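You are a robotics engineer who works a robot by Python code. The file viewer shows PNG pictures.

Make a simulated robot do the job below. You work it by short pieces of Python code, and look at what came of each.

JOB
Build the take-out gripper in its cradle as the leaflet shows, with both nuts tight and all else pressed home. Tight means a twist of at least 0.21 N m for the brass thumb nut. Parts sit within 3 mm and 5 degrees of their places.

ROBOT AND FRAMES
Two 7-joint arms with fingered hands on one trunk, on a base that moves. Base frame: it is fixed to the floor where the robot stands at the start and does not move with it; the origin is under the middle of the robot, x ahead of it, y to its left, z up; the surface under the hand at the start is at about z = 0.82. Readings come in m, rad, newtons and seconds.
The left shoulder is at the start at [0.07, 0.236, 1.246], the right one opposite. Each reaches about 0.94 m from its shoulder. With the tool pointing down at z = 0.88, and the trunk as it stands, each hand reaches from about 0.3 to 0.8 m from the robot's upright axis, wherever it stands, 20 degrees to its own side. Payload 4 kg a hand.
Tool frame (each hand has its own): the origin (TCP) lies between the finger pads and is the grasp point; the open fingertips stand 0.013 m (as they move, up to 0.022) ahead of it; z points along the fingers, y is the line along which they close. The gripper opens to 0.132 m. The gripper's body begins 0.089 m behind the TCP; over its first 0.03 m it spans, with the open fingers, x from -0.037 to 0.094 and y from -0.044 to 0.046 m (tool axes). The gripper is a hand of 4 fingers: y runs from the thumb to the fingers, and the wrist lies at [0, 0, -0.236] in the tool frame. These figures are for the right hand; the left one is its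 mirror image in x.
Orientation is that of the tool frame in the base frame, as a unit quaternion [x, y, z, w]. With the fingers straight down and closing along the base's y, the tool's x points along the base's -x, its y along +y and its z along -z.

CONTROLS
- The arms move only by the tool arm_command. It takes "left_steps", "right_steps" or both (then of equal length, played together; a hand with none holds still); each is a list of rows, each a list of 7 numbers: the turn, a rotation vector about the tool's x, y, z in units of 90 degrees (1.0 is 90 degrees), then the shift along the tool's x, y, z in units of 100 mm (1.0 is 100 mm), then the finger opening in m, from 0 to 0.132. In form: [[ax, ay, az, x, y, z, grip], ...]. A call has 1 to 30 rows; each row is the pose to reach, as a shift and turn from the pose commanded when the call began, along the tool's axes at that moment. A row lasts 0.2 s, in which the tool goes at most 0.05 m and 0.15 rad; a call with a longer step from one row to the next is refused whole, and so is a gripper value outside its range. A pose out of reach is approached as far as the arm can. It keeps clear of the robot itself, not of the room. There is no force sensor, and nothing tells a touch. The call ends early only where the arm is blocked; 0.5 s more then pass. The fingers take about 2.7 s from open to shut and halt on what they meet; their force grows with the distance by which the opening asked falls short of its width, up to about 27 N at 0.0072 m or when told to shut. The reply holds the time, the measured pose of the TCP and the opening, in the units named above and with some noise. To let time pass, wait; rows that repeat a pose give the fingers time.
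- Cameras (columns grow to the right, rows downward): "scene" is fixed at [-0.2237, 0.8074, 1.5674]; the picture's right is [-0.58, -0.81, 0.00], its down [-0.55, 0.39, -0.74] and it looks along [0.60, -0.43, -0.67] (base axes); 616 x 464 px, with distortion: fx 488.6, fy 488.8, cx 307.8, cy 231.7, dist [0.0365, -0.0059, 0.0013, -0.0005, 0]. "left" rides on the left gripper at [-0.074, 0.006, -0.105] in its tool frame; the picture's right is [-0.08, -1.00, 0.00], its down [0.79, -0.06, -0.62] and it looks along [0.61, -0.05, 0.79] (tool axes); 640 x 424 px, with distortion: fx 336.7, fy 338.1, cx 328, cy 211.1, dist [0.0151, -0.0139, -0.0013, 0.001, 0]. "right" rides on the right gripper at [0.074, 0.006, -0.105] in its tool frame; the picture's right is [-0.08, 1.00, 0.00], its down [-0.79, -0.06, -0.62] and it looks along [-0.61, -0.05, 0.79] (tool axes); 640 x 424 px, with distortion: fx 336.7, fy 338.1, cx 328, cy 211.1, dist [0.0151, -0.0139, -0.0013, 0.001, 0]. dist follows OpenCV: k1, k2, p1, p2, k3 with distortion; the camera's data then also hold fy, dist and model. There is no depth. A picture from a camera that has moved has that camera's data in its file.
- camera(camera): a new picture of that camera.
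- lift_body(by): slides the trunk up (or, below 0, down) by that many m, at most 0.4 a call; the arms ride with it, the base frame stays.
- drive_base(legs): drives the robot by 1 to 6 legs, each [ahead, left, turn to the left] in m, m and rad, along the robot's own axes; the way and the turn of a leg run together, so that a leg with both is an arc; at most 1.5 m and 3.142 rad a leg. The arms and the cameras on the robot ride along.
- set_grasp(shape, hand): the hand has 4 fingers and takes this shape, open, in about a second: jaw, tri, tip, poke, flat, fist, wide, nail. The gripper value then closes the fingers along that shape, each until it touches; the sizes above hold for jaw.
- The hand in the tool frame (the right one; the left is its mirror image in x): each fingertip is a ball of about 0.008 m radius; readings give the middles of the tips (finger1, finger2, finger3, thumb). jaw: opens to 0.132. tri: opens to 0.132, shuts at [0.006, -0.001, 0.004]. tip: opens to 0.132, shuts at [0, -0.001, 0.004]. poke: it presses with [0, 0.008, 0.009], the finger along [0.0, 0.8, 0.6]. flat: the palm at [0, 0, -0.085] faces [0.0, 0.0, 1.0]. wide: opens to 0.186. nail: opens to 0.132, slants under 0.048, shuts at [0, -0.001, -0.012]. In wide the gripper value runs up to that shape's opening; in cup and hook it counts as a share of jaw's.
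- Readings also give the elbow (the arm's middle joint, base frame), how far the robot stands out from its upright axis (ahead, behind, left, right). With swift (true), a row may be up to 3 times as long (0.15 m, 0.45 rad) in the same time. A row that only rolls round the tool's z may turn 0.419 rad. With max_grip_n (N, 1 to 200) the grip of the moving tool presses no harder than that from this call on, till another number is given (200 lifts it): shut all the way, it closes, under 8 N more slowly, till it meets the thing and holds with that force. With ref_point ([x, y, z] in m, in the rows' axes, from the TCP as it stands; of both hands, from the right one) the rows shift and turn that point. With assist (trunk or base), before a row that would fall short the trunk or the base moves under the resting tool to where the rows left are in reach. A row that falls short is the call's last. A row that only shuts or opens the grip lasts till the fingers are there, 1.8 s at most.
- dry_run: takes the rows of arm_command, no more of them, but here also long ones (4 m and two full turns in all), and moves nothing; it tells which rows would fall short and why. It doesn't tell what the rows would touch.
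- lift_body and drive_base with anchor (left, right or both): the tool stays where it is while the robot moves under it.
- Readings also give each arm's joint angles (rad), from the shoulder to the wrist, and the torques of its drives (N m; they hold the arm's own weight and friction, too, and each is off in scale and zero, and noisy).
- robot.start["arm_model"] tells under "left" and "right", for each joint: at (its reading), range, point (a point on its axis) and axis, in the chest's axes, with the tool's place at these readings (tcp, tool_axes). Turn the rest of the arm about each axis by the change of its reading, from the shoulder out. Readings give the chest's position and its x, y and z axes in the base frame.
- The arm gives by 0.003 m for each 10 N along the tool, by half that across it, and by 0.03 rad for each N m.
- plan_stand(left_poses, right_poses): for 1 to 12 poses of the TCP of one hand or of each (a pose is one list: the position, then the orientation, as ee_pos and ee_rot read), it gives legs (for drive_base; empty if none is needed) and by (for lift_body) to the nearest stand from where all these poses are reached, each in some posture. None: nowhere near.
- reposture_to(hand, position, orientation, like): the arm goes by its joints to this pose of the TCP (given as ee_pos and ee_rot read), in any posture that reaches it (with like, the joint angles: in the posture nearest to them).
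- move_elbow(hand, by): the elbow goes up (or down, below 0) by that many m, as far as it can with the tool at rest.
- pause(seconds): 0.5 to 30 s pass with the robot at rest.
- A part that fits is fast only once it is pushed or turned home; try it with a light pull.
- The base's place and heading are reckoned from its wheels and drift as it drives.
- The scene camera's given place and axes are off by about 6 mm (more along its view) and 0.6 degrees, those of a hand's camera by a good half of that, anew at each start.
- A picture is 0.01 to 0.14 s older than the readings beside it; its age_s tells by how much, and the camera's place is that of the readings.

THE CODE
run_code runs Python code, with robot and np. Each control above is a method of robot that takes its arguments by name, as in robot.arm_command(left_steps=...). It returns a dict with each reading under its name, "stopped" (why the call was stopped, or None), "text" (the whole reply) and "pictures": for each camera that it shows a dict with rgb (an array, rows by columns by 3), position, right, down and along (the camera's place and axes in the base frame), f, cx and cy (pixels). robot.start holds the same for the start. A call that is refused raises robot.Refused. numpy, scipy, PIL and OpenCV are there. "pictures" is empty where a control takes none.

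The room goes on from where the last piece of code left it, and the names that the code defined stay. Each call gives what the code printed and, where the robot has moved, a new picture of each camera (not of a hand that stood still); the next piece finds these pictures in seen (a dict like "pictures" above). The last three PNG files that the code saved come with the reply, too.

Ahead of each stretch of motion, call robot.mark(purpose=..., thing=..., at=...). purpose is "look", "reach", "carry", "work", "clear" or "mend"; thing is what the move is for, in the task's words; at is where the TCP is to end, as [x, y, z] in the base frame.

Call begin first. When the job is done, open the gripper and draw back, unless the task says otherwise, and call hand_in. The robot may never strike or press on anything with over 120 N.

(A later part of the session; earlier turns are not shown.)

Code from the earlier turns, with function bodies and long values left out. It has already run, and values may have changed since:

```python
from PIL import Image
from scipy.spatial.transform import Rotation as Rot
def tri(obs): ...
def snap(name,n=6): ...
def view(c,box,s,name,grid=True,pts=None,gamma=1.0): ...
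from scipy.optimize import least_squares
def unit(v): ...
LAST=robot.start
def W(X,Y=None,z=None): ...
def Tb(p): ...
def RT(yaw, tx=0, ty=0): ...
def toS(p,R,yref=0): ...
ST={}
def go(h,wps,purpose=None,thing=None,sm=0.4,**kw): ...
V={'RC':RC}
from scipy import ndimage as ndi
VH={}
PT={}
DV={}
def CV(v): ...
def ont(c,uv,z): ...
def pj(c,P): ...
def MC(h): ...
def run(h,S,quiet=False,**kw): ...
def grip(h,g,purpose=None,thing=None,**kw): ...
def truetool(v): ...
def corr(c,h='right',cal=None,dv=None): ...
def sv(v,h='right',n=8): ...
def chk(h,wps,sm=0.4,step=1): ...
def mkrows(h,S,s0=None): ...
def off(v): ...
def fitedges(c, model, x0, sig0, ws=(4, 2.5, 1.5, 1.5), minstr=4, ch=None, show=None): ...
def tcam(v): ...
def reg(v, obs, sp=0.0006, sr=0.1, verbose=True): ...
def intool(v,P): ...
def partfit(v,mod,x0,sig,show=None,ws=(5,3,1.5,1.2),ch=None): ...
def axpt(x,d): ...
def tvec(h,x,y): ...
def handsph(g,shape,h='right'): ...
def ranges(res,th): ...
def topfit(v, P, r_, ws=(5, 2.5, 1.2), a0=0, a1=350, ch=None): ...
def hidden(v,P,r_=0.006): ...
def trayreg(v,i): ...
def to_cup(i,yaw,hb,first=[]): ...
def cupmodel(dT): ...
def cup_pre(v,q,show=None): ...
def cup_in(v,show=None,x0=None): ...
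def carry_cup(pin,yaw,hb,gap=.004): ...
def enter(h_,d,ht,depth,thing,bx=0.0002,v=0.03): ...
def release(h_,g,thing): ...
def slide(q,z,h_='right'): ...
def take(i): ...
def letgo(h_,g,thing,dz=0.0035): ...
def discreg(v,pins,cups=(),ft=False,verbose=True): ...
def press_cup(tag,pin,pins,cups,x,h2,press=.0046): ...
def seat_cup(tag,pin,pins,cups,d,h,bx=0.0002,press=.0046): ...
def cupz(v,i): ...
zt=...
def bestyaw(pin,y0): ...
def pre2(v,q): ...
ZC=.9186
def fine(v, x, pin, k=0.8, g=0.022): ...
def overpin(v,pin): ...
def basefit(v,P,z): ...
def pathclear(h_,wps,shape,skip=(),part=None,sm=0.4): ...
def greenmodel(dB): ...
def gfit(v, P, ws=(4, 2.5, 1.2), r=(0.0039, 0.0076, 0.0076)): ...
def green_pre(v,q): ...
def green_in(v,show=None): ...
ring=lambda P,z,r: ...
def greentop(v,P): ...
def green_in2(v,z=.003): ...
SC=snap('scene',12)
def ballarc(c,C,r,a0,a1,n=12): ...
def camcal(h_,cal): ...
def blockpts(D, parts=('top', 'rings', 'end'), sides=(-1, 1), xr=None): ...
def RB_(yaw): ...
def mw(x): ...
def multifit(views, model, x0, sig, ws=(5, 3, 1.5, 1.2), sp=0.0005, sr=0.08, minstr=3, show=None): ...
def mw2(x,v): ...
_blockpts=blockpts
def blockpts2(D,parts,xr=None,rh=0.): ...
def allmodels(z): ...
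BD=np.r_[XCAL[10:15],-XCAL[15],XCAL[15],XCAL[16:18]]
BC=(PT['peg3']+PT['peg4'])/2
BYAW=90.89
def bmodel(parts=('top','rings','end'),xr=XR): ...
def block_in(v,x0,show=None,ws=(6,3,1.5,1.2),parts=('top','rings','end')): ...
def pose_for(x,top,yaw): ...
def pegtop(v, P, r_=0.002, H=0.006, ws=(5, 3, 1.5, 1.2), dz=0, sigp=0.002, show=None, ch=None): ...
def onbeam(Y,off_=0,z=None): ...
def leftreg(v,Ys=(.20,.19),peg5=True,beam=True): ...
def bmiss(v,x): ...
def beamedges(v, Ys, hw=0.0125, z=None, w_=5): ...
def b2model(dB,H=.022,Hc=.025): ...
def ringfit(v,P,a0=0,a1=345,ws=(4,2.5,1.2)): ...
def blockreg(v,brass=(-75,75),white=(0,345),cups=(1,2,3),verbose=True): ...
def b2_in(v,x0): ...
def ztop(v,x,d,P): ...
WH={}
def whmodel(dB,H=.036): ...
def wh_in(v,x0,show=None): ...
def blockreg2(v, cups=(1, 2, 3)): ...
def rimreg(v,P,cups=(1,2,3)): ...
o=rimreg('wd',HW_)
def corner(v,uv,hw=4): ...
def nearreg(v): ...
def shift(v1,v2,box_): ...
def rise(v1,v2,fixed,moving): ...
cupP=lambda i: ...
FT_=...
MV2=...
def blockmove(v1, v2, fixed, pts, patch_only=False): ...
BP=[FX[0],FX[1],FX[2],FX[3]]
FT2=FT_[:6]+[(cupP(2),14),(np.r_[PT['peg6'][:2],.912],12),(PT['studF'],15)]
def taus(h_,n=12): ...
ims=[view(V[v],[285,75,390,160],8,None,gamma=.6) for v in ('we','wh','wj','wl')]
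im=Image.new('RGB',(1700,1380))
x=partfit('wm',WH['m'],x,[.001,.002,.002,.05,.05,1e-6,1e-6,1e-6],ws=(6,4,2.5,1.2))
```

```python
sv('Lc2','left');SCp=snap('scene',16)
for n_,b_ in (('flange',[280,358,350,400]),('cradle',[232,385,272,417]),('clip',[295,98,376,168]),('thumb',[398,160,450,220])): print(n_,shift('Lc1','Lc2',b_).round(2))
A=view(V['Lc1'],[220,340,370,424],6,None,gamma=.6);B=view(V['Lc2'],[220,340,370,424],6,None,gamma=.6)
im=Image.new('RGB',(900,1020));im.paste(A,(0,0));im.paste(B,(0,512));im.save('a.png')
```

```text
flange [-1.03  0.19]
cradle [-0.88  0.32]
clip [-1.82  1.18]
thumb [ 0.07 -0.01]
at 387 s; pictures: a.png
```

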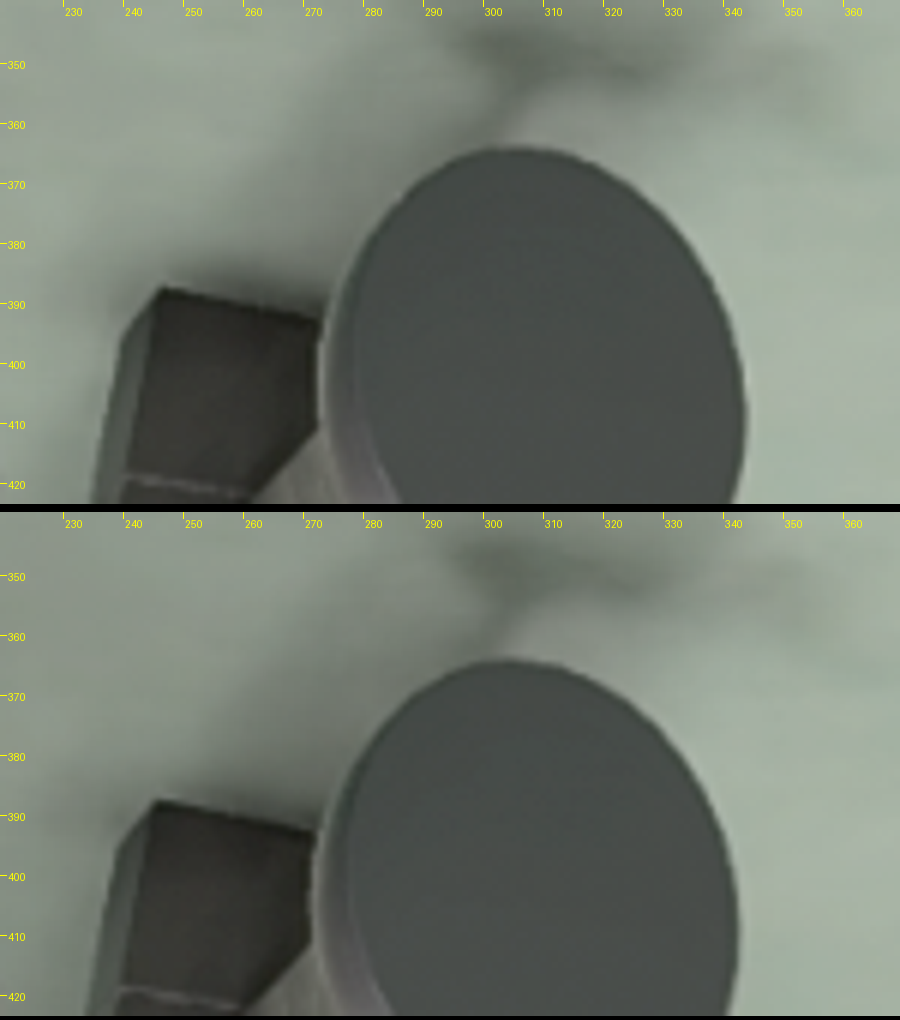

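```python
s1=ST['right'].copy();s1[2]=.9332;s2=s1.copy();s2[6]=.030
robot.mark(purpose='mend',thing='blue block',at=[float(a) for a in W(s1[:3])])
run('right',np.array([s1,s2]))
O0=np.array([.0011,.0008,.0000])
w=[dict(z=.962,v=.12),dict(X=.4355,Y=.160,z=.968,yaw=-30,tx=0,ty=0,g=.036),dict(X=BC[0]-O0[0],Y=BC[1]-O0[1],z=.965,yaw=78,g=.046,w=42),dict(z=.95,yaw=BYAW),dict(z=.8965-O0[2],v=.09)]
pathclear('right',w,'tip');chk('right',w)
```

```text
t 388.9 cmd [  0.434    0.169    0.9332 -62.       2.2824   1.2508   0.03  ] | err rd [2.1 0.8 0. ] [-0.03  0.27 -0.06] cam [ 1.9  1.7 -0.4] [-0.02  0.27 -0.11] w 0.0291 
    q [ 1.91  0.35 -1.96  2.07 -1.17  0.11  2.79] tau [19.33  0.28  7.96 -0.79  0.   -0.36  0.12]
25 5whon 6whon 12whon 13whon 14whon 14whon 14whon 14whon 13whon 13whon 12whon 12whon 13whon 14whon 14whon . . . . . . . 5block 5block 5block
25 rows: every row is in reach
at 389 s; pictures: scene, right
```

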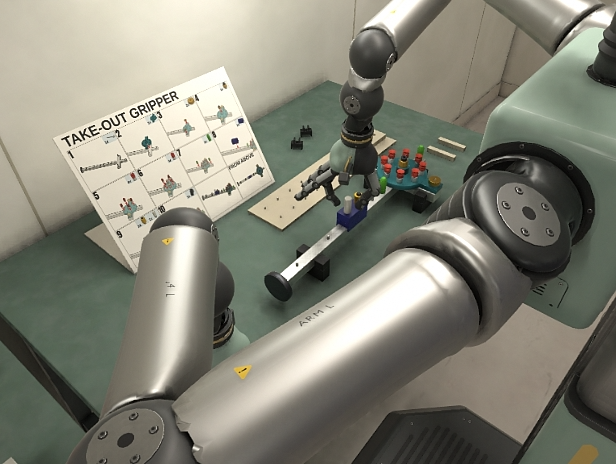

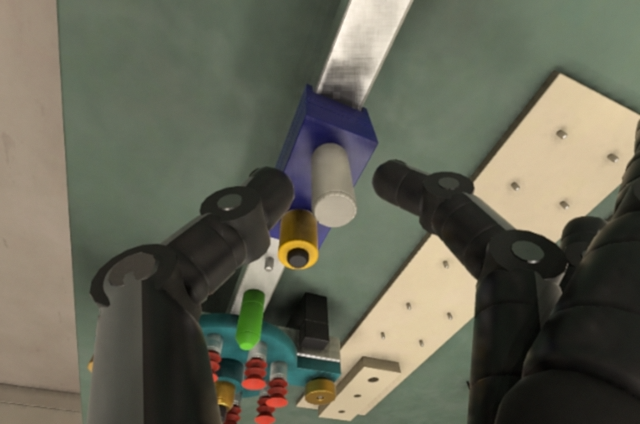

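```python
sv('wn');blockmove('we','wn',FT2,BP);print(V['wn']['tips'])
go('right',w,'mend','blue block')
sv('k1');view(V['k1'],[220,60,450,424],3.5,'a.png',gamma=.6)
```

```text
we -> wn cam [ 0.42  0.85 -0.36] | block rise 0.00 dY 0.59 pitch 0.74 dX 0.09 roll -0.32 | peg3 0.26 peg4 -0.26 res 0.23
[[ 0.0229  0.1002 -0.0107]
 [-0.0007  0.0227  0.0064]
 [-0.0228  0.0958 -0.0065]
 [-0.0005 -0.0244  0.0028]]
t 394.3 cmd [ 0.4358  0.1494  0.8965 90.89    0.      0.      0.046 ] | err rd [0.9 2.2 0.1] [-0.36  0.21 -0.27] cam [0.1 0.1 0.3] [-0.38  0.07 -0.38] w 0.0457 
    q [ 2.03  0.26 -2.24  2.06 -0.91  0.16  0.13] tau [18.27  0.12  6.82 -1.06 -0.03 -0.41  0.14]
at 394 s; pictures: scene, right, a.png
```

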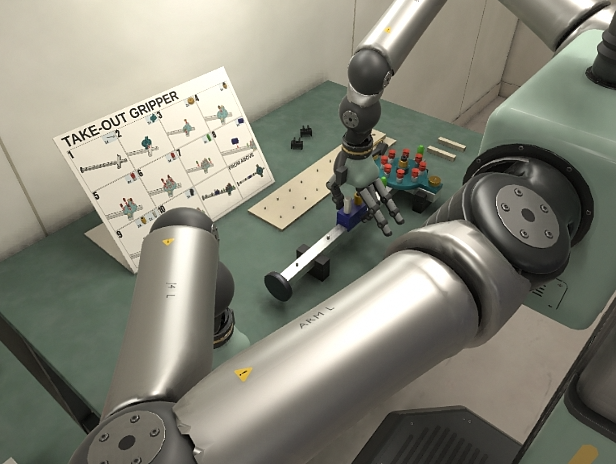

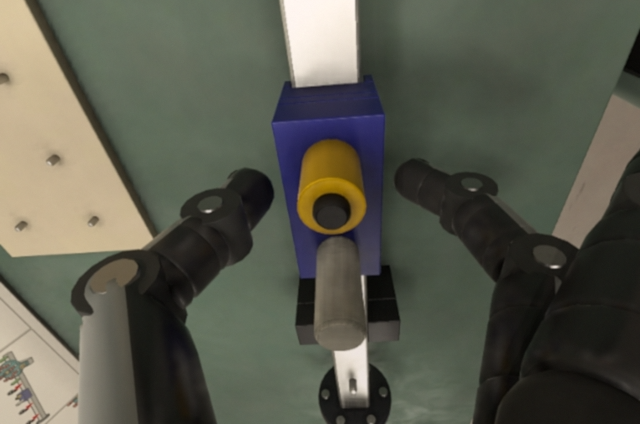

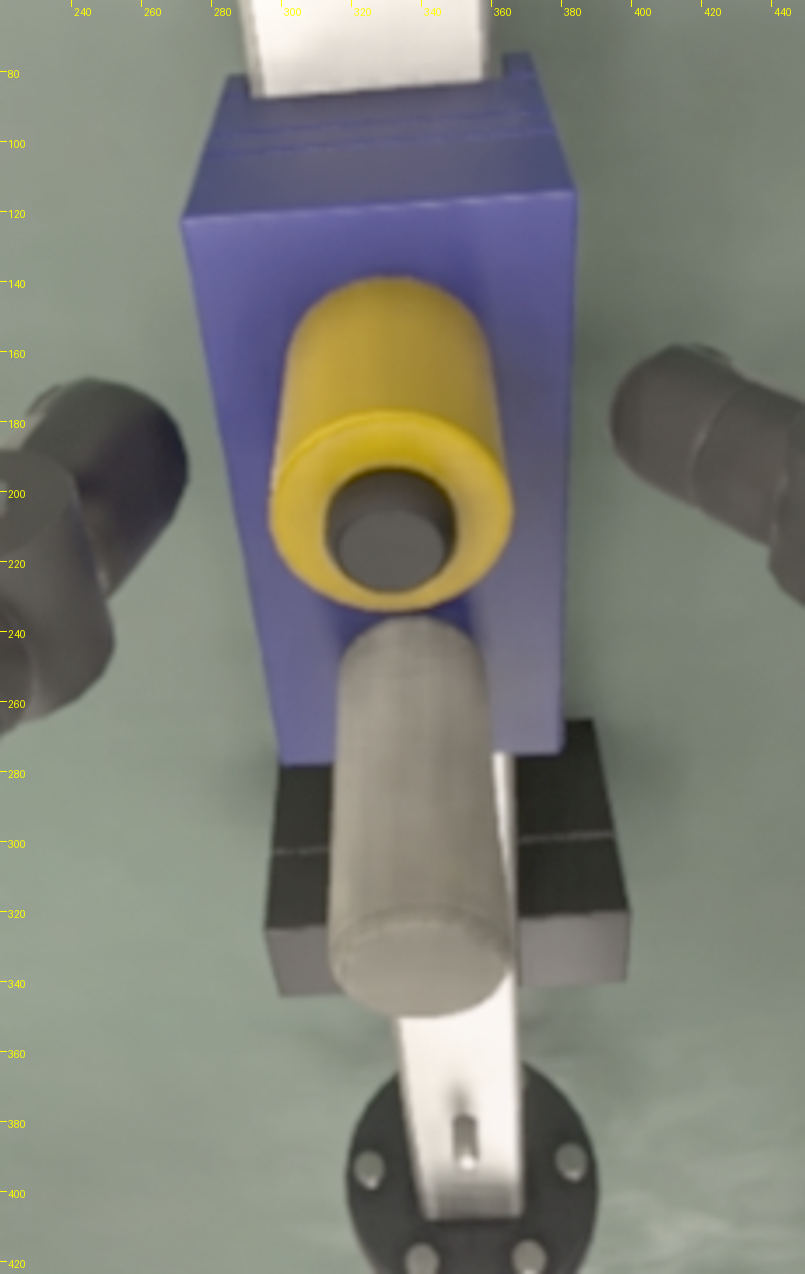

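```python
c1=CV('k1')
FK=[(ont(c1,np.array(uv,float),z),hw) for uv,z,hw in (((53,160),.832,9),((21,226),.832,8),((93,221),.832,8),((14,254),.8275,8),((300,340),.868,8),((395,336),.868,8),((326,394),.87,8),((383,392),.87,8),((353,386),.884,8))]
BK_=[(ont(c1,np.array(uv,float),z),hw) for uv,z,hw in (((273,122),.9059,8),((384,114),.9059,8),((286,82),.868,4),((369,76),.868,5),((331,214),.9318,17),((339,338),.9425,13))]
XB2=_blockpts(BD,('top','near','end'),xr={1:[(-.47,-.25,5),(.25,.47,5)],-1:[(-.47,-.25,5),(.25,.47,5)]})
def blk_tool(v,x0=None):
    P,T=XB2;keep=~((P[:,0]>.033)&(np.abs(P[:,1])<.012));P=P[keep]*[-1,1,1];T=T[keep]*[-1,1,1]
    m=lambda x:(x[:3]+Rot.from_rotvec(x[3:]).apply(P),Rot.from_rotvec(x[3:]).apply(T))
    x,sd,e,ok=fitedges(tcam(v),m,[0,0,-.0093,0,0,0] if x0 is None else x0,[.002,.002,.002,.02,.02,.02],ws=(5,3,1.5,1.2),minstr=2.5)
    print(v,'block in tool',(x[:3]*1e3).round(2),np.degrees(x[3:]).round(2),round(e,2),round(ok,2));return x
xk=blk_tool('k1')
grip('right',0.016,'mend','blue block',max_grip_n=27)
sv('k2');blockmove('k1','k2',FK,BK_);xk=blk_tool('k2',xk)
go('right',[dict(dz=-.015,v=.02)],'mend','blue block')
sv('k3');blockmove('k1','k3',FK,BK_);xk=blk_tool('k3',xk)
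```

```text
k1 block in tool [ -0.25   0.73 -10.51] [ 0.12 -0.79  0.35] 0.13 1.0
t 395.6 cmd [ 0.4358  0.1494  0.8965 90.89    0.      0.      0.016 ] | err rd [ 0.8  2.  -0.3] [-0.36  0.21 -0.27] cam [ 0.2  0.  -0.1] [-0.39  0.05 -0.38] w 0.0294 
    q [ 2.03  0.26 -2.24  2.05 -0.91  0.16  0.13] tau [19.27 -0.26  7.42 -1.67 -0.16 -0.46  0.2 ]
k1 -> k2 cam [ 0.14 -0.23 -0.5 ] | block rise -0.52 dY -0.05 pitch -0.56 dX 0.57 roll -0.64 | peg3 -0.72 peg4 -0.33 res 3.25
k2 block in tool [ -0.35   1.14 -11.49] [ 1.46 -0.56 -0.21] 0.12 0.98
t 397.1 cmd [ 0.4358  0.1494  0.8815 90.89    0.      0.      0.016 ] | err rd [1.8 1.1 8.5] [-0.2   0.14 -0.18] cam [1.6 0.8 8.6] [-0.29  0.09 -0.25] w 0.0312 
    q [ 2.01  0.26 -2.25  2.04 -0.9   0.15  0.11] tau [12.39 -1.94  2.48 -2.68  0.44 -1.72  0.11]
k1 -> k3 cam [-0.24  0.28 -4.93] | block rise -2.85 dY -1.71 pitch -3.90 dX 0.05 roll -0.24 | peg3 -4.21 peg4 -1.48 res 7.5
k3 block in tool [  0.     0.93 -16.4 ] [-0.06 -0.69 -0.45] 0.19 1.0
at 397 s; pictures: scene, right
```

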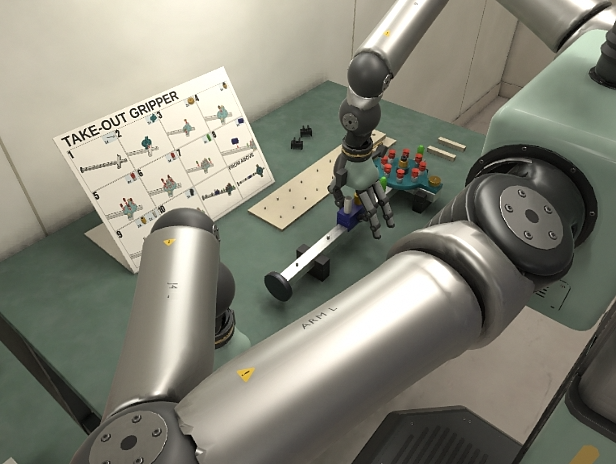

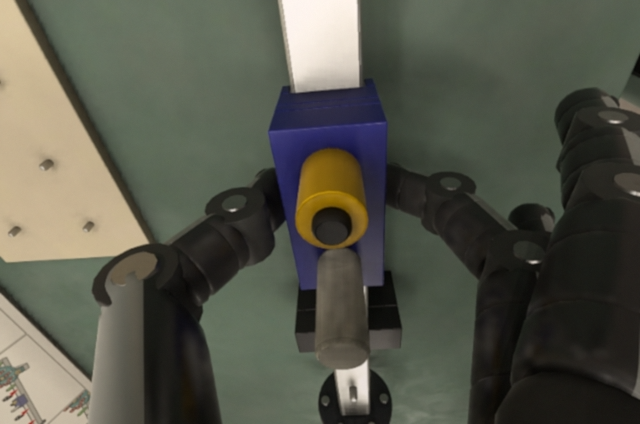

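```python
def shift2(v1,v2,box_,s0):
    g1=V[v1]['rgb'].astype(float);g2=V[v2]['rgb'].astype(float);X_,Y_=np.meshgrid(np.arange(box_[0],box_[2]),np.arange(box_[1],box_[3]));a=g1[Y_,X_]
    sp=[ndi.spline_filter(g2[:,:,k]) for k in range(3)]
    def f(s): b=np.stack([ndi.map_coordinates(sp[k],[Y_+s[1],X_+s[0]],prefilter=False,mode='nearest') for k in range(3)],-1);return (b*s[2]+s[3]-a).ravel()
    return least_squares(f,[s0[0],s0[1],1,0]).x[:2]
def cammove(v1,v2,fixed):
    c1=CV(v1);DV[v2]=DV.get(v1,np.zeros(6)).copy();c2=CV(v2);obs=[]
    for P,hw in fixed:
        uv=pj(c1,P);u,w_=np.round(uv).astype(int);obs.append((P,uv+shift2(v1,v2,[max(u-hw,2),max(w_-hw,6),min(u+hw,637),min(w_+hw,417)],pj(c2,P)-uv),.15))
    reg(v2,obs,sp=.0012,sr=.1)
def blk_world(v,x):
    p,R_=truetool(v);Rb=R_*Rot.from_rotvec(x[3:]);top=Tb(p+R_.apply(x[:3]));roof=Tb(p+R_.apply(x[:3])+Rb.apply([0,0,BD[3]]));s_=toS(p,Rb,BYAW)
    print('  ',v,'roof',(roof*1e3).round(2),'yaw,tx,ty',(s_[3:]-[BYAW,0,0]).round(2),'true-cmd z',round((Tb(p)[2]-V[v]['cmd'][2])*1e3,2))
go('right',[dict(z=.8930,v=.025)],'mend','blue block')
sv('k4');DV['k1']=np.zeros(6);x1=blk_tool('k1');blk_world('k1',x1)
for v,x0 in (('k2',x1),('k3',xk),('k4',xk+[0,0,.0015,0,0,0])):
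    cammove('k1',v,FK);xx=blk_tool(v,x0);blk_world(v,xx)
```

```text
t 398.3 cmd [ 0.4358  0.1494  0.893  90.89    0.      0.      0.016 ] | err rd [1.4 0.2 0.2] [-0.29 -0.2  -0.3 ] cam [ 1.5 -0.2  0.2] [-0.36 -0.11 -0.34] w 0.0302 
    q [ 2.02  0.26 -2.24  2.05 -0.91  0.16  0.12] tau [20.19  0.51  7.83 -2.17 -0.04 -1.    0.25]
k1 block in tool [ -0.25   0.73 -10.51] [ 0.12 -0.79  0.35] 0.13 1.0
   k1 roof [435.63 151.1  877.13] yaw,tx,ty [-0.72  0.25  0.46] true-cmd z 0.21
k2 dv [ 0.1  -0.08 -0.1 ] [0.06 0.04 0.04] res [[0.0, 0.1], [0.1, -0.1], [-0.1, -0.0], [-0.0, -0.1], [0.1, -0.0], [-0.1, -0.1], [0.0, 0.0], [0.1, 0.2], [-0.0, -0.1]]
k2 block in tool [ -0.35   1.14 -11.49] [ 1.46 -0.56 -0.21] 0.12 0.98
   k2 roof [435.98 150.86 877.61] yaw,tx,ty [-0.12  1.57  0.31] true-cmd z -0.29
k3 dv [-0.64 -0.18  0.64] [0.1  0.02 0.03] res [[0.0, 0.1], [0.0, -0.0], [-0.1, 0.1], [-0.1, -0.1], [0.2, -0.2], [-0.3, -0.0], [0.2, 0.1], [-0.0, 0.2], [0.1, 0.0]]
k3 block in tool [  0.01   0.93 -16.41] [-0.07 -0.69 -0.46] 0.19 1.0
   k3 roof [435.85 150.65 877.01] yaw,tx,ty [0.24 0.03 0.57] true-cmd z 9.18
k4 dv [-0.74  0.69 -0.16] [ 0.05 -0.04  0.09] res [[0.0, 0.0], [-0.0, -0.1], [-0.1, 0.1], [0.1, 0.0], [0.2, -0.0], [-0.1, -0.1], [0.1, 0.1], [-0.1, 0.1], [0.1, -0.0]]
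k4 block in tool [ -0.04   0.87 -14.26] [ 0.28 -0.83 -0.44] 0.19 0.98
   k4 roof [435.88 150.61 877.19] yaw,tx,ty [0.2  0.17 0.56] true-cmd z 0.02
at 398 s; pictures: scene
```

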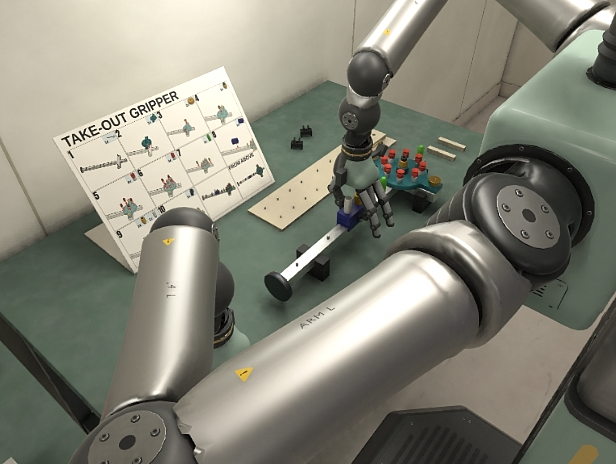

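```python
go('right',[dict(dz=.0014,v=.01)],'mend','blue block',sm=.2)
sv('k5');cammove('k1','k5',FK);xx=blk_tool('k5',xx);blk_world('k5',xx)
```

```text
t 398.9 cmd [ 0.4358  0.1494  0.8944 90.89    0.      0.      0.016 ] | err rd [ 1.1  0.1 -0.7] [-0.29 -0.2  -0.3 ] cam [ 1.3 -0.2 -0.7] [-0.39 -0.09 -0.33] w 0.0299 
    q [ 2.02  0.26 -2.24  2.05 -0.91  0.16  0.12] tau [21.45  0.64  7.76 -2.35 -0.02 -0.82  0.2 ]
k5 dv [-0.68  0.68 -0.29] [ 0.12 -0.06  0.07] res [[0.1, -0.0], [-0.0, -0.1], [-0.2, 0.1], [0.1, -0.0], [0.2, 0.0], [-0.1, -0.1], [0.0, 0.2], [-0.1, -0.0], [0.0, -0.1]]
k5 block in tool [ -0.11   0.66 -13.58] [ 0.24 -0.8  -0.49] 0.17 1.0
   k5 roof [435.91 150.63 876.88] yaw,tx,ty [0.21 0.17 0.58] true-cmd z -1.01
at 399 s; pictures: scene
```

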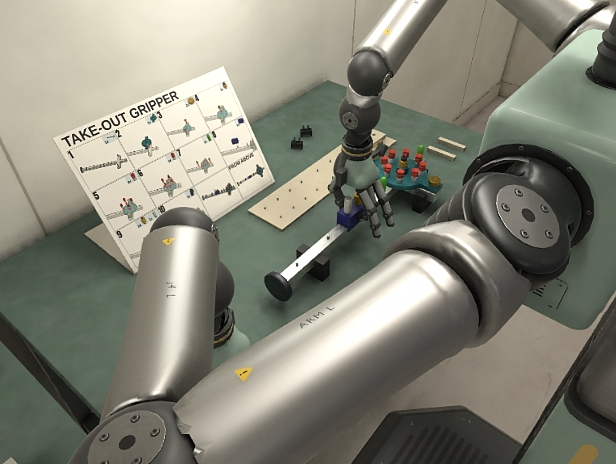

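```python
vs=['g1c','g1e','c0e','c0c','c1e','c2e','c3e','g2c','g2e']
obs=[]
for v in vs:
    for i in range(8):
        P=cupP(i)
        if v[0]=='c':
            order=[2,6,0,4,5,7,1,3];k={'c3':4,'c2':5,'c1':6,'c0':7}[v[:2]]
            if i not in order[:k]: continue
        uv=pj(CV(v),P)
        if not(35<uv[0]<605 and 35<uv[1]<400) or hidden(v,P,.010): continue
        uv,e,ok,xx=topfit(v,P,.0085)
        if e<.14 and ok>.9: obs.append((v,i,uv))
print(len(obs),np.bincount([o[1] for o in obs]))
ang0=np.radians([112.5,67.5,22.5,-22.5,-67.5,-112.5,-157.5,157.5])
def ideal(z): return np.c_[PT['QH'][0]+z[2]*np.cos(ang0+z[3])+z[0],PT['QH'][1]+z[2]*np.sin(ang0+z[3])+z[1],np.full(8,ZC)]
def f(z):
    Pn=ideal(z[:4]);Pn[:,:2]+=z[4:20].reshape(8,2)*1e-3;r=[]
    cams={v:corr(V[v],'right',dv=DV[v]+z[20+6*k:26+6*k]*[1e-3,1e-3,1e-3,1e-3,1e-3,1e-3]) for k,v in enumerate(vs)}
    for v,i,uv in obs: r+=list((pj(cams[v],Pn[i])-uv)/.12)
    return np.r_[r,z[4:20]/.4,z[20:]/np.tile([.5,.5,.5,1.5,1.5,1.5],len(vs)),z[:2]/.001]
r=least_squares(f,np.r_[0,0,.045,np.radians(1),np.zeros(16+6*len(vs))],x_scale=np.r_[[1e-3]*4,np.ones(16+6*len(vs))]);z=r.x
print('r',z[2],'ang',np.degrees(z[3]),'dev mm',z[4:20].reshape(8,2).round(2).tolist(),'rms px',np.sqrt(np.mean((r.fun[:2*len(obs)]*.12)**2)))
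```

```text
28 [3 2 2 2 5 5 6 3]
r 0.044986031588043096 ang 1.2697078761470288 dev mm [[0.06, 0.02], [-0.02, 0.0], [-0.03, -0.01], [0.04, 0.0], [-0.02, -0.0], [0.04, 0.01], [-0.03, 0.04], [-0.04, -0.05]] rms px 0.01839636135135231
at 399 s; pictures: none, as the robot has not moved
```

```python
def clippts(D,s_=-1,parts=('plate','ribs','hole','legs'),ends=True):
    # clip frame: origin plate-top centre, y along the long axis, z down; s_ = sign of x on the camera's side
    Lx,Ly,Hp,Hl,Wi,yr,tr,Hr,Rh,Lr=D;P=[];T=[]
    def line(a,b,n):
        a=np.array(a,float);b=np.array(b,float)
        for t in np.linspace(0,1,n): P.append(a+(b-a)*t);T.append(unit(b-a))
    xn=s_*Lx/2
    if 'plate' in parts:
        for s in(-1,1):
            line([xn,s*(yr+tr/2+.0015),0],[xn,s*(Ly/2-.001),0],4);line([-xn,s*(yr+tr/2+.002),0],[-xn,s*(Ly/2-.001),0],4)
            if ends: line([-.4*Lx,s*Ly/2,0],[.4*Lx,s*Ly/2,0],6)
        line([xn,-.42*Wi,Hp],[xn,.42*Wi,Hp],10)
    if 'legs' in parts:
        for s in(-1,1):
            line([xn,s*Ly/2,Hp*(.2 if ends else 1.1)],[xn,s*Ly/2,Hl-.0015],6 if ends else 3);line([xn,s*(Wi/2+.001),Hl],[xn,s*(Ly/2-.001),Hl],2);line([xn,s*Wi/2,Hp+.002],[xn,s*Wi/2,Hl-.002],3)
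    if 'ribs' in parts:
        for s in(-1,1):
            line([-s_*Lr/2,s*(yr-tr/2+.0008),-Hr],[-s_*Lr/2,s*(yr+tr/2-.0008),-Hr],3);line([s_*Lr/2,s*(yr-tr/2+.0008),-Hr],[s_*Lr/2,s*(yr+tr/2-.0008),-Hr],3)
            line([-s_*.2*Lr,s*(yr+tr/2),-Hr],[-s_*.42*Lr,s*(yr+tr/2),-Hr],3)
            for t in(-1,1): line([s_*Lr/2,s*yr+t*tr/2,-.25*Hr],[s_*Lr/2,s*yr+t*tr/2,-.75*Hr],3)
    if 'hole' in parts:
        for a in np.radians(np.arange(-110,111,20)): P.append([-s_*Rh*np.cos(a),Rh*np.sin(a),0]);T.append([s_*np.sin(a),np.cos(a),0])
    return np.array(P,float),np.array(T,float)
DV['Lc1']=np.zeros(6);c=dict(CV('Lc1'));c['rgb']=(255*(V['Lc1']['rgb']/255.)**.6).astype(np.uint8)
for n_,uv,z_ in (('hole',(335,136),.8395),('c1',(302.3,118.4),.8395),('c2',(370.2,122.7),.8395),('c3',(366,152),.8395),('c4',(301.4,147.8),.8395),('f1',(304.6,103.7),.8205),('f2',(366.8,108),.8205)): print(n_,ont(c,np.array(uv),z_).round(4))
def mc(x):
    P,T=clippts(x[3:]);R_=RB_(x[2]);return W(x[0],x[1],.8205+x[6])+R_.apply(P),R_.apply(T)
h0=ont(c,np.array((335,136)),.8395);a_=ont(c,np.array((302.3,118.4)),.8395)-ont(c,np.array((370.2,122.7)),.8395);y0=np.degrees(np.arctan2(a_[1],a_[0]))%360-90
x0=np.r_[h0[:2],y0,.016,.0324,.011,.019,.02575,.0068,.0035,.009,.0034,.016]
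x,sd,e,ok=fitedges(c,mc,x0,[.002,.002,2,.002,.0005,.002,.002,.0005,.001,.0005,.002,.0004,.001],ws=(4,3,1.5,1.2),minstr=3,show='a.png');print(x[:3].round(4),(x[3:]*1e3).round(2),(sd[3:]*1e3).round(2),e,ok);CX=x.copy();CD=x[3:].copy()
```

```text
hole [0.3366 0.6105 0.8395]
c1 [0.3188 0.6111 0.8395]
c2 [0.348  0.6242 0.8395]
c3 [0.3545 0.6102 0.8395]
c4 [0.3249 0.5972 0.8395]
f1 [0.3191 0.6109 0.8205]
f2 [0.3484 0.6239 0.8205]
[  0.3368   0.6102 113.964 ] [15.7  32.73 10.71 18.42 25.75  6.95  3.85 10.84  3.35 15.25] [0.11 0.12 0.22 0.25 0.2  0.05 0.1  0.17 0.06 0.16] 0.18933542538175005 0.9901960784313726
at 399 s; pictures: a.png
```

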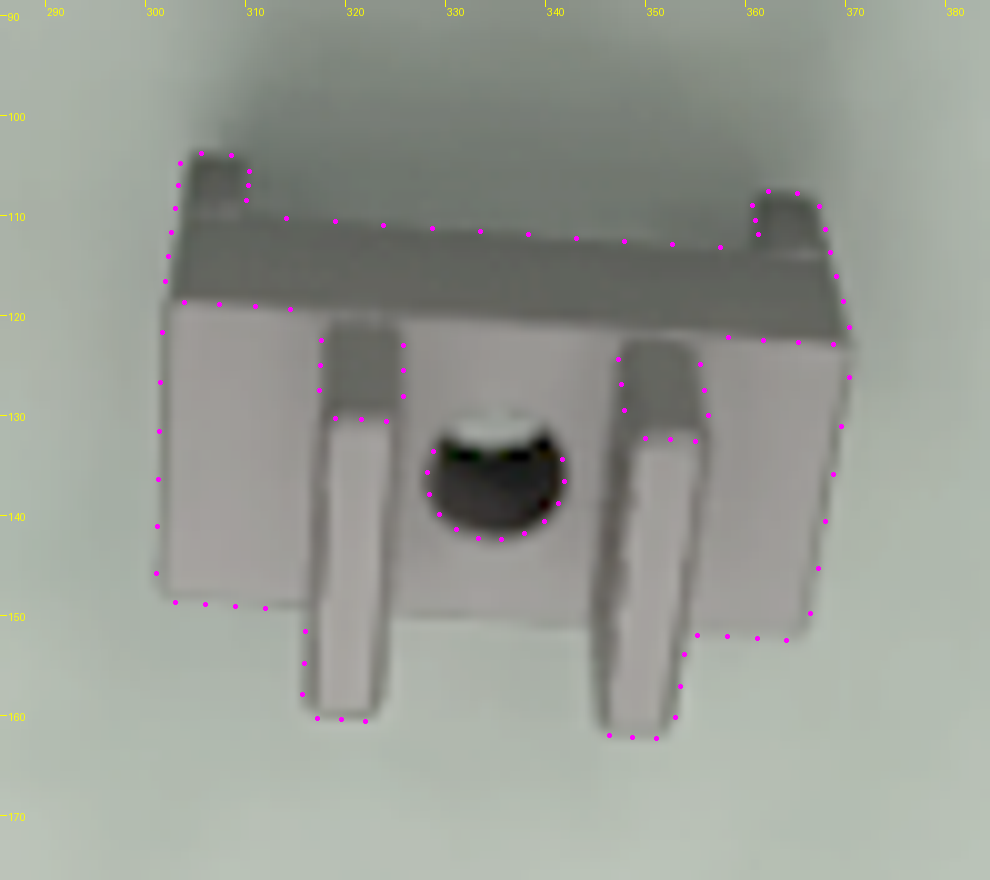

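```python
def feet(v,uvs):
    P=np.array([ont(CV(v),np.array(u),.8205) for u in uvs]);L_=P[2]-P[1];Wd=P[1]-P[0];ctr=(P[0]+P[2])/2
    print(v,'centre',ctr[:2].round(4),'len',np.linalg.norm(L_).round(4),'wid',np.linalg.norm(Wd).round(4),'axis',np.degrees(np.arctan2(L_[1],L_[0])).round(1));return ctr
feet('c1e',[(269.3,365.5),(280.5,362.3),(295.7,373.0)])
feet('c2e',[(38.8,352.9),(52.0,351.2),(71.8,365.5)])
feet('c6c',[(33.8,321.8),(48.0,321.2),(64.3,336.8)])
print(ont(CV('g2a'),np.array([558.8,150.2]),.8205).round(4),ont(CV('g2a'),np.array([632,113.3]),.8205).round(4),ont(CV('c1e'),np.array([241.9,380.8]),.8205).round(4))
print(LAST['robot x, y, heading'],LAST['stands out'],LAST['trunk travel left (down, up)'],LAST['chest position'])
# table's near edge
c=CV('Lc1');print([ont(c,np.array(u),.8205).round(3) for u in ((248,5),(200,165))]);c=CV('we');print([ont(c,np.array(u),.8205).round(3) for u in ((59,10),(80,410))])
```

```text
c1e centre [ 0.7694 -0.0507] len 0.0295 wid 0.0149 axis 34.4
c2e centre [ 0.7922 -0.1169] len 0.0301 wid 0.0158 axis 48.8
c6c centre [ 0.7929 -0.1175] len 0.0295 wid 0.016 axis 49.5
[ 0.7531 -0.0528  0.8205] [ 0.7777 -0.0366  0.8205] [ 0.7981 -0.1006  0.8205]
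[-0.0542, 0.2122, 0.271] [0.498, 0.288, 0.654, 0.373] [-0.724, 0.216] [-0.0509, 0.2156, 1.2424]
[array([0.279, 0.638, 0.82 ]), array([0.281, 0.55 , 0.82 ])]
[array([0.289, 0.154, 0.82 ]), array([ 0.295, -0.37 ,  0.82 ])]
at 399 s; pictures: none, as the robot has not moved
```

```python
CA=np.array([.7710,-.0504]);CB=np.array([.7936,-.1160]);YA=123.4;YB=139.
def pose7(X,Y,z,yaw): return [float(a) for a in np.r_[W(X,Y,z),RT(yaw,0,0).as_quat()]]
ps=[pose7(*CA,.838,YA),pose7(*CB,.838,YB),pose7(*CB,.90,YB),pose7(*PT['peg2'][:2],.885,91),pose7(*PT['peg5'][:2],.885,91),pose7(*PT['peg2'][:2],.97,91),pose7(*PT['peg5'][:2],.97,91)]
r=robot.plan_stand(right_poses=ps);print(r['text'])
# peg1 and the cradle from the present view
c=CV('k1');print('peg1',ont(c,np.array([353.4,391.3]),.8855).round(4),'cradle',[ont(c,np.array(u),.868).round(3) for u in ((296,325),(399,319),(300,344),(398,340))])
v=CV('c5e');print([Tb(tri([(CV('k1'),np.array(a)),(CV('c5e'),np.array(b))])[0]).round(4) for a,b in (((296,325),(408,404)),)])
```

```text
legs: [[0.15, -0.15, 0.0]]
by: -0.1
peg1 [0.4318 0.3352 0.8855] cradle [array([0.468, 0.276, 0.868]), array([0.399, 0.274, 0.868]), array([0.468, 0.299, 0.868]), array([0.399, 0.299, 0.868])]
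[array([0.4672, 0.2704, 0.8718])]
at 399 s; pictures: scene
```

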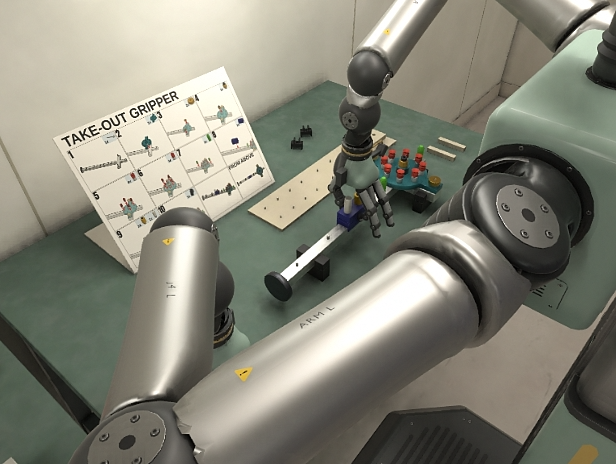

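```python
def tryposes(h_,poses,sh):
    S=np.array([np.r_[p[0]-sh[0],p[1]-sh[1],p[2]-sh[2],p[3],0,0,.04] for p in poses])
    return robot.dry_run(**{h_+'_steps':mkrows(h_,S)})['text'].split('\n')[0][:230]
seqB=[(.6,0,.96,120),(*CB,.90,YB),(*CB,.835,YB)]
seqP=[(*PT['peg2'][:2],.97,91),(*PT['peg2'][:2],.878,91),(*PT['peg5'][:2],.97,91),(*PT['peg5'][:2],.878,91)]
for sh in ((.05,0,0),(.07,0,0),(.09,0,0),(.11,0,0),(.13,0,0),(.06,0,-.06),(.08,0,-.06),(.10,0,-.06),(.08,-.06,0)):
    print(sh,'|',tryposes('right',seqB,sh),'|',tryposes('right',seqP,sh))
```

```text
(0.05, 0, 0) | right hand would fall short: row 2, 3 (row 2: joint 3 at its end (1 is at the shoulder); short by 0.019 m and 0.035 rad; another posture of the arm reaches the last pose; with assist the robot looks for a place from which the rows | every row is in reach
(0.07, 0, 0) | every row is in reach | every row is in reach
(0.09, 0, 0) | every row is in reach | every row is in reach
(0.11, 0, 0) | every row is in reach | right hand would fall short: row 3 (row 3: joint 4, 5 at its end (1 is at the shoulder); short by 0.01 m and 0.0 rad; another posture of the arm reaches the last pose; with assist the robot looks for a place from which the rows ar
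(0.13, 0, 0) | every row is in reach | right hand would fall short: row 3, 4 (row 3: joint 4 at its end (1 is at the shoulder); short by 0.057 m and 0.0 rad; another posture of the arm reaches the last pose; with assist the robot looks for a place from which the rows a
(0.06, 0, -0.06) | right hand would fall short: row 2, 3 (row 2: joint 3 at its end (1 is at the shoulder); short by 0.012 m and 0.017 rad; another posture of the arm reaches the last pose; with assist the robot looks for a place from which the rows | every row is in reach
(0.08, 0, -0.06) | every row is in reach | every row is in reach
(0.1, 0, -0.06) | every row is in reach | every row is in reach
(0.08, -0.06, 0) | every row is in reach | every row is in reach
at 399 s; pictures: scene
```

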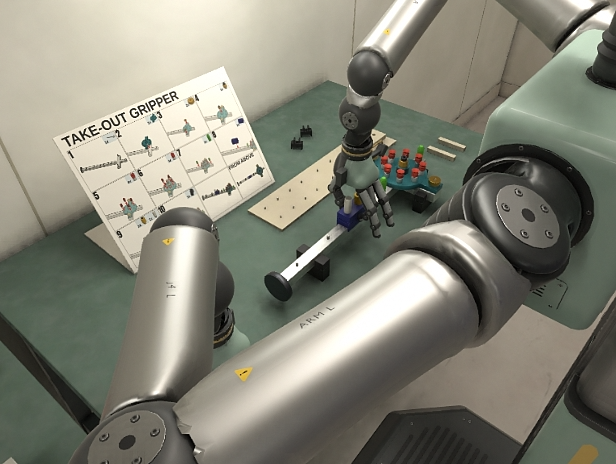

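```python
print('table leg',ont(SC,np.array([441,327.]),0).round(2))
letgo('right',0.046,'blue block',dz=-.0018)
sv('k6');cammove('k1','k6',FK);xx=blk_tool('k6',xx);blk_world('k6',xx)
w=[dict(z=.945,v=.14),dict(z=.965,dX=.01),dict(X=.50,Y=.11,z=.968,yaw=98),dict(X=CA[0]-.087,Y=CA[1],z=.925,yaw=YA,g=.05)]
pathclear('right',w,'tip');chk('right',w)
go('right',w,'reach','black clip')
o=off('Lc1');zt=.8205+.0135+.0045
w=[dict(X=CX[0]-o[0],Y=CX[1]-o[1],z=.862,yaw=114.1,g=.045,v=.1),dict(z=zt-o[2],g=.042,v=.06)]
go('left',w,'reach','black clip')
sv('Lc3','left');view(V['Lc3'],[250,100,440,260],6,'a.png',gamma=.5)
```

```text
table leg [ 0.33 -0.4   0.  ]
t 400.7 cmd [ 0.4358  0.1494  0.8926 90.89    0.      0.      0.046 ] | err rd [1.4 0.5 0.5] [-0.45  0.05 -0.25] cam [ 0.7  0.9 -0.1] [-0.41  0.09 -0.29] w 0.047 
    q [ 2.02  0.26 -2.24  2.05 -0.91  0.15  0.12] tau [19.64  0.16  7.23 -1.68 -0.07 -0.31  0.13]
k6 dv [-0.2   0.34 -0.11] [ 0.11 -0.04  0.13] res [[0.0, 0.0], [-0.1, -0.1], [-0.2, 0.1], [0.1, -0.0], [0.2, -0.0], [-0.2, -0.1], [0.1, 0.1], [-0.0, 0.0], [0.0, 0.0]]
Traceback (most recent call last):
  File "code220", line 4, in <module>
    sv('k6');cammove('k1','k6',FK);xx=blk_tool('k6',xx);blk_world('k6',xx)
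                                      ~~~~~~~~^^^^^^^^^
  File "code212", line 9, in blk_tool
    x,sd,e,ok=fitedges(tcam(v),m,[0,0,-.0093,0,0,0] if x0 is None else x0,[.002,.002,.002,.02,.02,.02],ws=(5,3,1.5,1.2),minstr=2.5)
              ~~~~~~~~^^^^^^^^^^^^^^^^^^^^^^^^^^^^^^^^^^^^^^^^^^^^^^^^^^^^^^^^^^^^^^^^^^^^^^^^^^^^^^^^^^^^^^^^^^^^^^^^^^^^^^^^^^^^^
  File "code43", line 12, in fitedges
    P,T=model(x);p=proj(c,P);t=proj(c,P+1e-4*T)-p;t/=np.linalg.norm(t,axis=1)[:,None];n=np.c_[t[:,1],-t[:,0]]
        ~~~~~^^^
  File "code212", line 8, in <lambda>
    m=lambda x:(x[:3]+Rot.from_rotvec(x[3:]).apply(P),Rot.from_rotvec(x[3:]).apply(T))
                      ~~~~~~~~~~~~~~~^^^^^^^
ValueError: Expected `rot_vec` to have shape (3,) or (N, 3), got (0,)
at 401 s; pictures: scene, right
```

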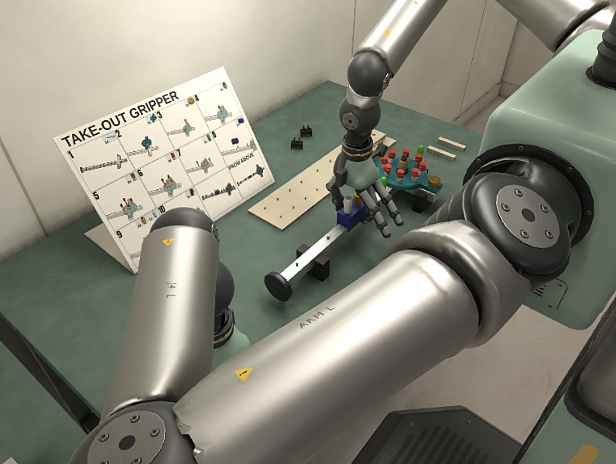

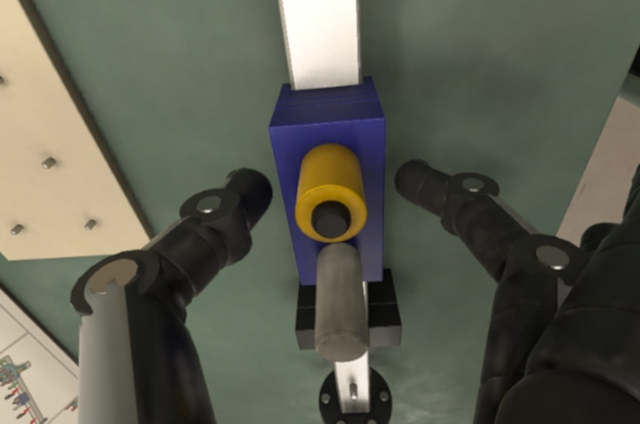

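```python
xk6=blk_tool('k6',np.array([0,.0008,-.014,0,-.012,-.007]));blk_world('k6',xk6)
def fit_on_block(v,xk):
    Rb=Rot.from_rotvec(xk[3:]);c=tcam(v)
    for n_,x0,r_,H,a0,a1,rb in (('b2',BD[6],.009,.022,0,345,.0088),('sil',-BD[6],.0074,.036,0,345,.0079)):
        a=np.radians(np.linspace(a0,a1,24));U=np.c_[np.cos(a),np.sin(a),0*a];T=np.c_[-np.sin(a),np.cos(a),0*a]
        b=np.radians(np.linspace(-65,65,12));U2=np.c_[np.cos(b),np.sin(b),0*b];T2=np.c_[-np.sin(b),np.cos(b),0*b]
        out=[]
        for UU,TT,rr,zz in ((U,T,r_,-H-.0003),(U2,T2,rb,-.0003)):
            m=lambda z:(xk[:3]+Rb.apply(UU*z[2]+[x0+z[0],z[1],zz]),Rb.apply(TT))
            z,sd,e,ok=fitedges(c,m,[0,0,rr],[.002,.002,.0002],ws=(4,2,1.2),minstr=2.5);out.append(((z*1e3).round(2).tolist(),round(e,2)))
        print(n_,'top',out[0],'base',out[1])
fit_on_block('k6',xk6);fit_on_block('k1',blk_tool('k1'));fit_on_block('k2',blk_tool('k2',blk_tool('k1')))
```

```text
k6 block in tool [  0.28   0.88 -14.38] [ 0.1  -0.77 -0.47] 0.18 0.97
   k6 roof [435.91 150.53 877.01] yaw,tx,ty [0.17 0.23 0.6 ] true-cmd z 0.11
b2 top ([-0.41, -0.2, 9.07], np.float64(0.24)) base ([-0.72, -0.14, 8.98], np.float64(0.07))
sil top ([0.26, -0.21, 7.29], np.float64(0.23)) base ([-0.48, 0.1, 7.85], np.float64(0.32))
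k1 block in tool [ -0.25   0.73 -10.51] [ 0.12 -0.79  0.35] 0.13 1.0
b2 top ([-0.48, -0.18, 9.09], np.float64(0.3)) base ([-0.72, -0.1, 8.97], np.float64(0.09))
sil top ([0.16, -0.22, 7.28], np.float64(0.23)) base ([0.01, -0.06, 7.38], np.float64(0.2))
k1 block in tool [ -0.25   0.73 -10.51] [ 0.12 -0.79  0.35] 0.13 1.0
k2 block in tool [ -0.35   1.14 -11.49] [ 1.46 -0.56 -0.21] 0.12 0.98
b2 top ([-0.47, -0.16, 9.07], np.float64(0.23)) base ([-0.78, -0.05, 9.02], np.float64(0.11))
sil top ([-0.35, -0.12, 6.81], np.float64(0.15)) base ([0.76, 0.82, 7.74], np.float64(0.54))
at 401 s; pictures: none, as the robot has not moved
```

```python
w=[dict(z=.945,v=.14),dict(z=.965,dX=.01),dict(X=.50,Y=.11,z=.968,yaw=98),dict(X=CA[0]-.087,Y=CA[1],z=.925,yaw=YA,g=.05)]
pathclear('right',w,'tip');chk('right',w)
go('right',w,'reach','black clip')
o=off('Lc1');zt=.8205+.0135+.0045
w=[dict(X=CX[0]-o[0],Y=CX[1]-o[1],z=.862,yaw=114.1,g=.045,v=.1),dict(z=zt-o[2],g=.042,v=.06)]
go('left',w,'reach','black clip')
sv('Lc3','left');view(V['Lc3'],[250,100,440,260],6,'a.png',gamma=.5)
```

```text
12 5block 7block . . . . . . . . . .
12 rows: every row is in reach
t 404.1 cmd [  0.684   -0.0504   0.925  123.4      0.       0.       0.05  ] | err rd [-0.   1.3  1.5] [ 0.13 -0.13 -0.19] cam [0.6 1.2 0.4] [ 0.2  -0.06 -0.19] w 0.0497 
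    q [ 1.83  0.37 -2.27  1.01 -1.16  0.52 -1.48] tau [25.73 -1.44  6.47 -2.91  0.04 -0.4   0.19]
true-cmd [0.12 3.24 1.1 ] [-0.11  0.23 -0.06]
t 405.9 cmd [  0.3367   0.607    0.8374 114.1      0.       0.       0.042 ] | err rd [ 1.1  3.6 -0.3] [-0.03  0.17 -0.15] cam [0.2 4.6 0.7] [ 0.11  0.21 -0.05] w 0.0429 
    q [ 1.86  1.44 -2.23  2.26 -1.25 -0.2  -0.38] tau [ 7.8  -3.29  7.06  1.15  0.02 -0.05 -0.12]
at 406 s; pictures: scene, right, left, a.png
```

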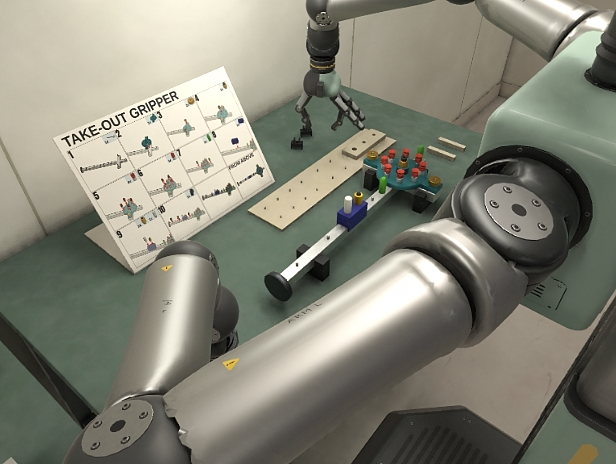

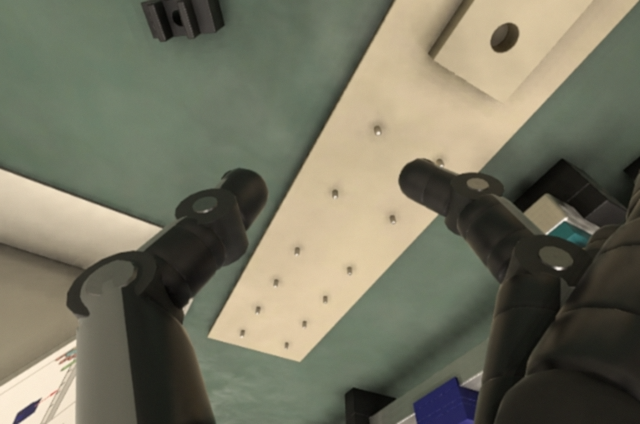

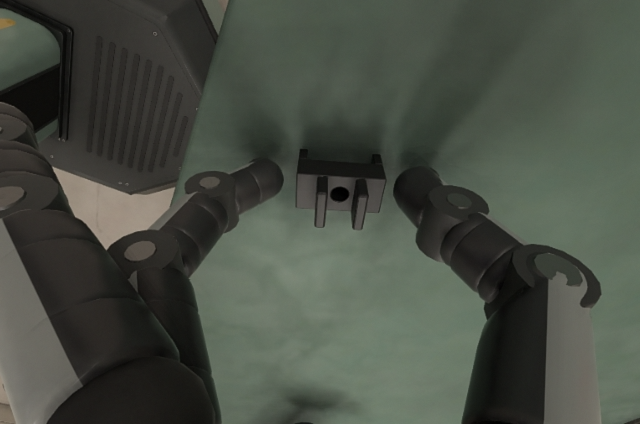

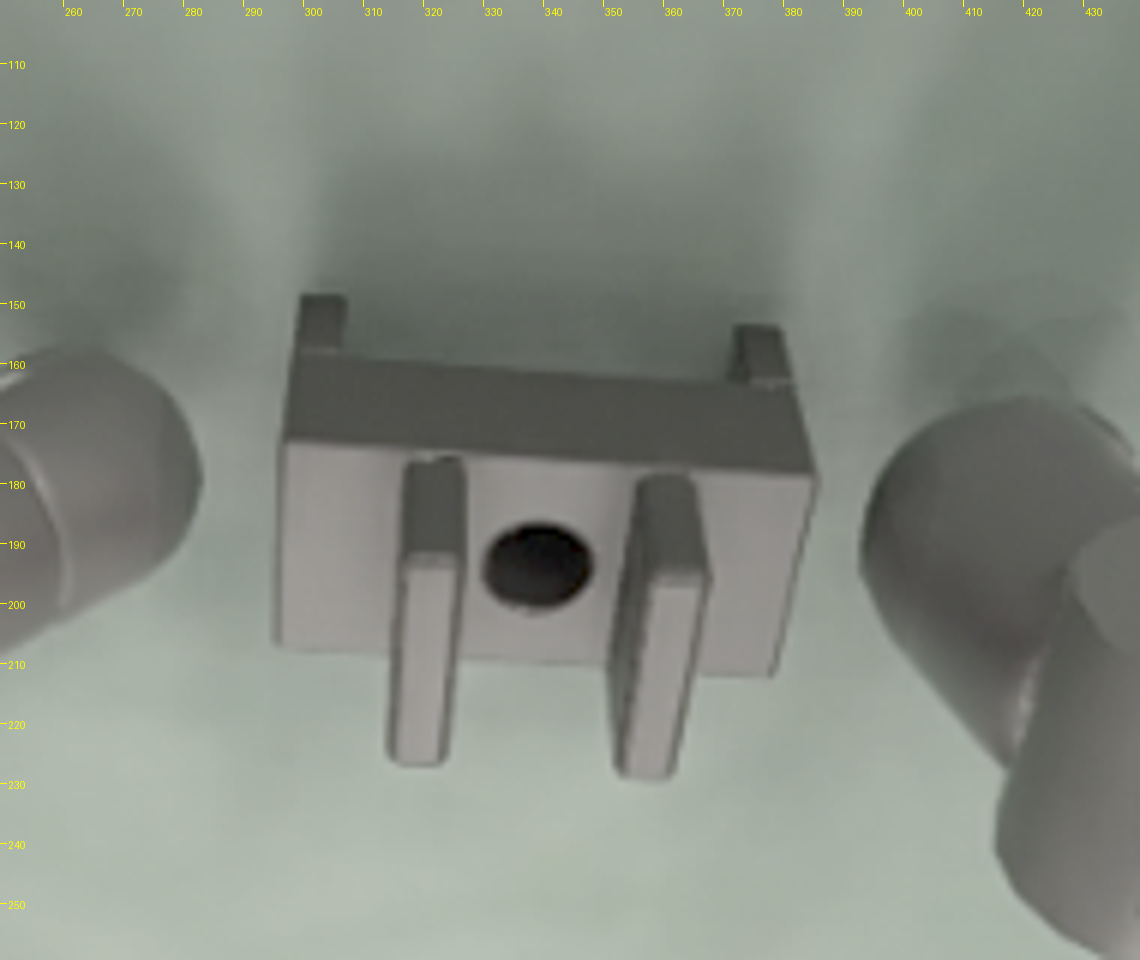

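```python
for v in ('Lc1','Lc3'): V[v+'g']=dict(V[v],rgb=(255*(V[v]['rgb']/255.)**.6).astype(np.uint8));VH[v+'g']='left'
def mc2(x,v):
    P,T=clippts(x[4:]);R_=RB_(x[2]);return W(x[0],x[1],x[3]+x[7])+R_.apply(P),R_.apply(T)
x,sd=multifit(['Lc1g','Lc3g'],mc2,np.r_[CX[:3],.8205,CD],[.002,.002,2,.0006,.002,.0003,.002,.002,.0003,.001,.0005,.002,.0004,.001],ws=(5,3,1.5,1.2));print(x[:4].round(4),(x[4:]*1e3).round(2),(sd[4:]*1e3).round(2))
CD=x[4:].copy();CX2=x.copy()
q=intool('Lc3g',[x[0],x[1],x[3]+x[7]]);print(q*1e3);off('Lc3g')
def cmodel(h_,ends=False):
    P,T=clippts(CD,-1 if h_=='left' else 1,ends=ends)
    return lambda x:(x[:3]+Rot.from_rotvec(x[3:6]).apply(P),Rot.from_rotvec(x[3:6]).apply(T))
def clip_in(v,x0,show=None,ws=(6,3,1.5,1.2),ends=False,sig=(.002,.002,.002,.04,.04,.04)):
    c=tcam(v);c['rgb']=(255*(V[v]['rgb']/255.)**.6).astype(np.uint8)
    x,sd,e,ok=fitedges(c,cmodel(VH[v],ends),x0,sig,ws=ws,minstr=3,show=show)
    print(v,'clip mm',(x[:3]*1e3).round(2),'deg',np.degrees(x[3:]).round(2),'sd',(sd[:3]*1e3).round(2),np.degrees(sd[3:]).round(2),'e',round(e,2),round(ok,2));return x
xc=clip_in('Lc3',np.r_[q,0,0,0],'a.png',ends=True)
```

```text
Lc1g [ 0.25  0.25 -0.18] [0.02 0.02 0.  ] ok 0.99
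Lc3g [-0.27 -0.28  0.28] [-0.01  0.01 -0.  ] ok 0.99
e 0.16
[  0.3371   0.6105 113.9688   0.8204] [15.72 32.73 10.56 18.49 25.76  6.91  3.87 11.11  3.39 14.78] [0.1  0.14 0.12 0.16 0.15 0.04 0.06 0.1  0.04 0.12]
[ 0.385   0.1464 -0.997 ]
true-cmd [0.35 3.91 0.48] [ 0.04  0.18 -0.11]
Lc3 clip mm [ 0.41  0.13 -0.96] deg [-0.02 -0.2   0.11] sd [0.12 0.03 0.18] [0.17 0.2  0.17] e 0.17 0.99
at 406 s; pictures: a.png
```

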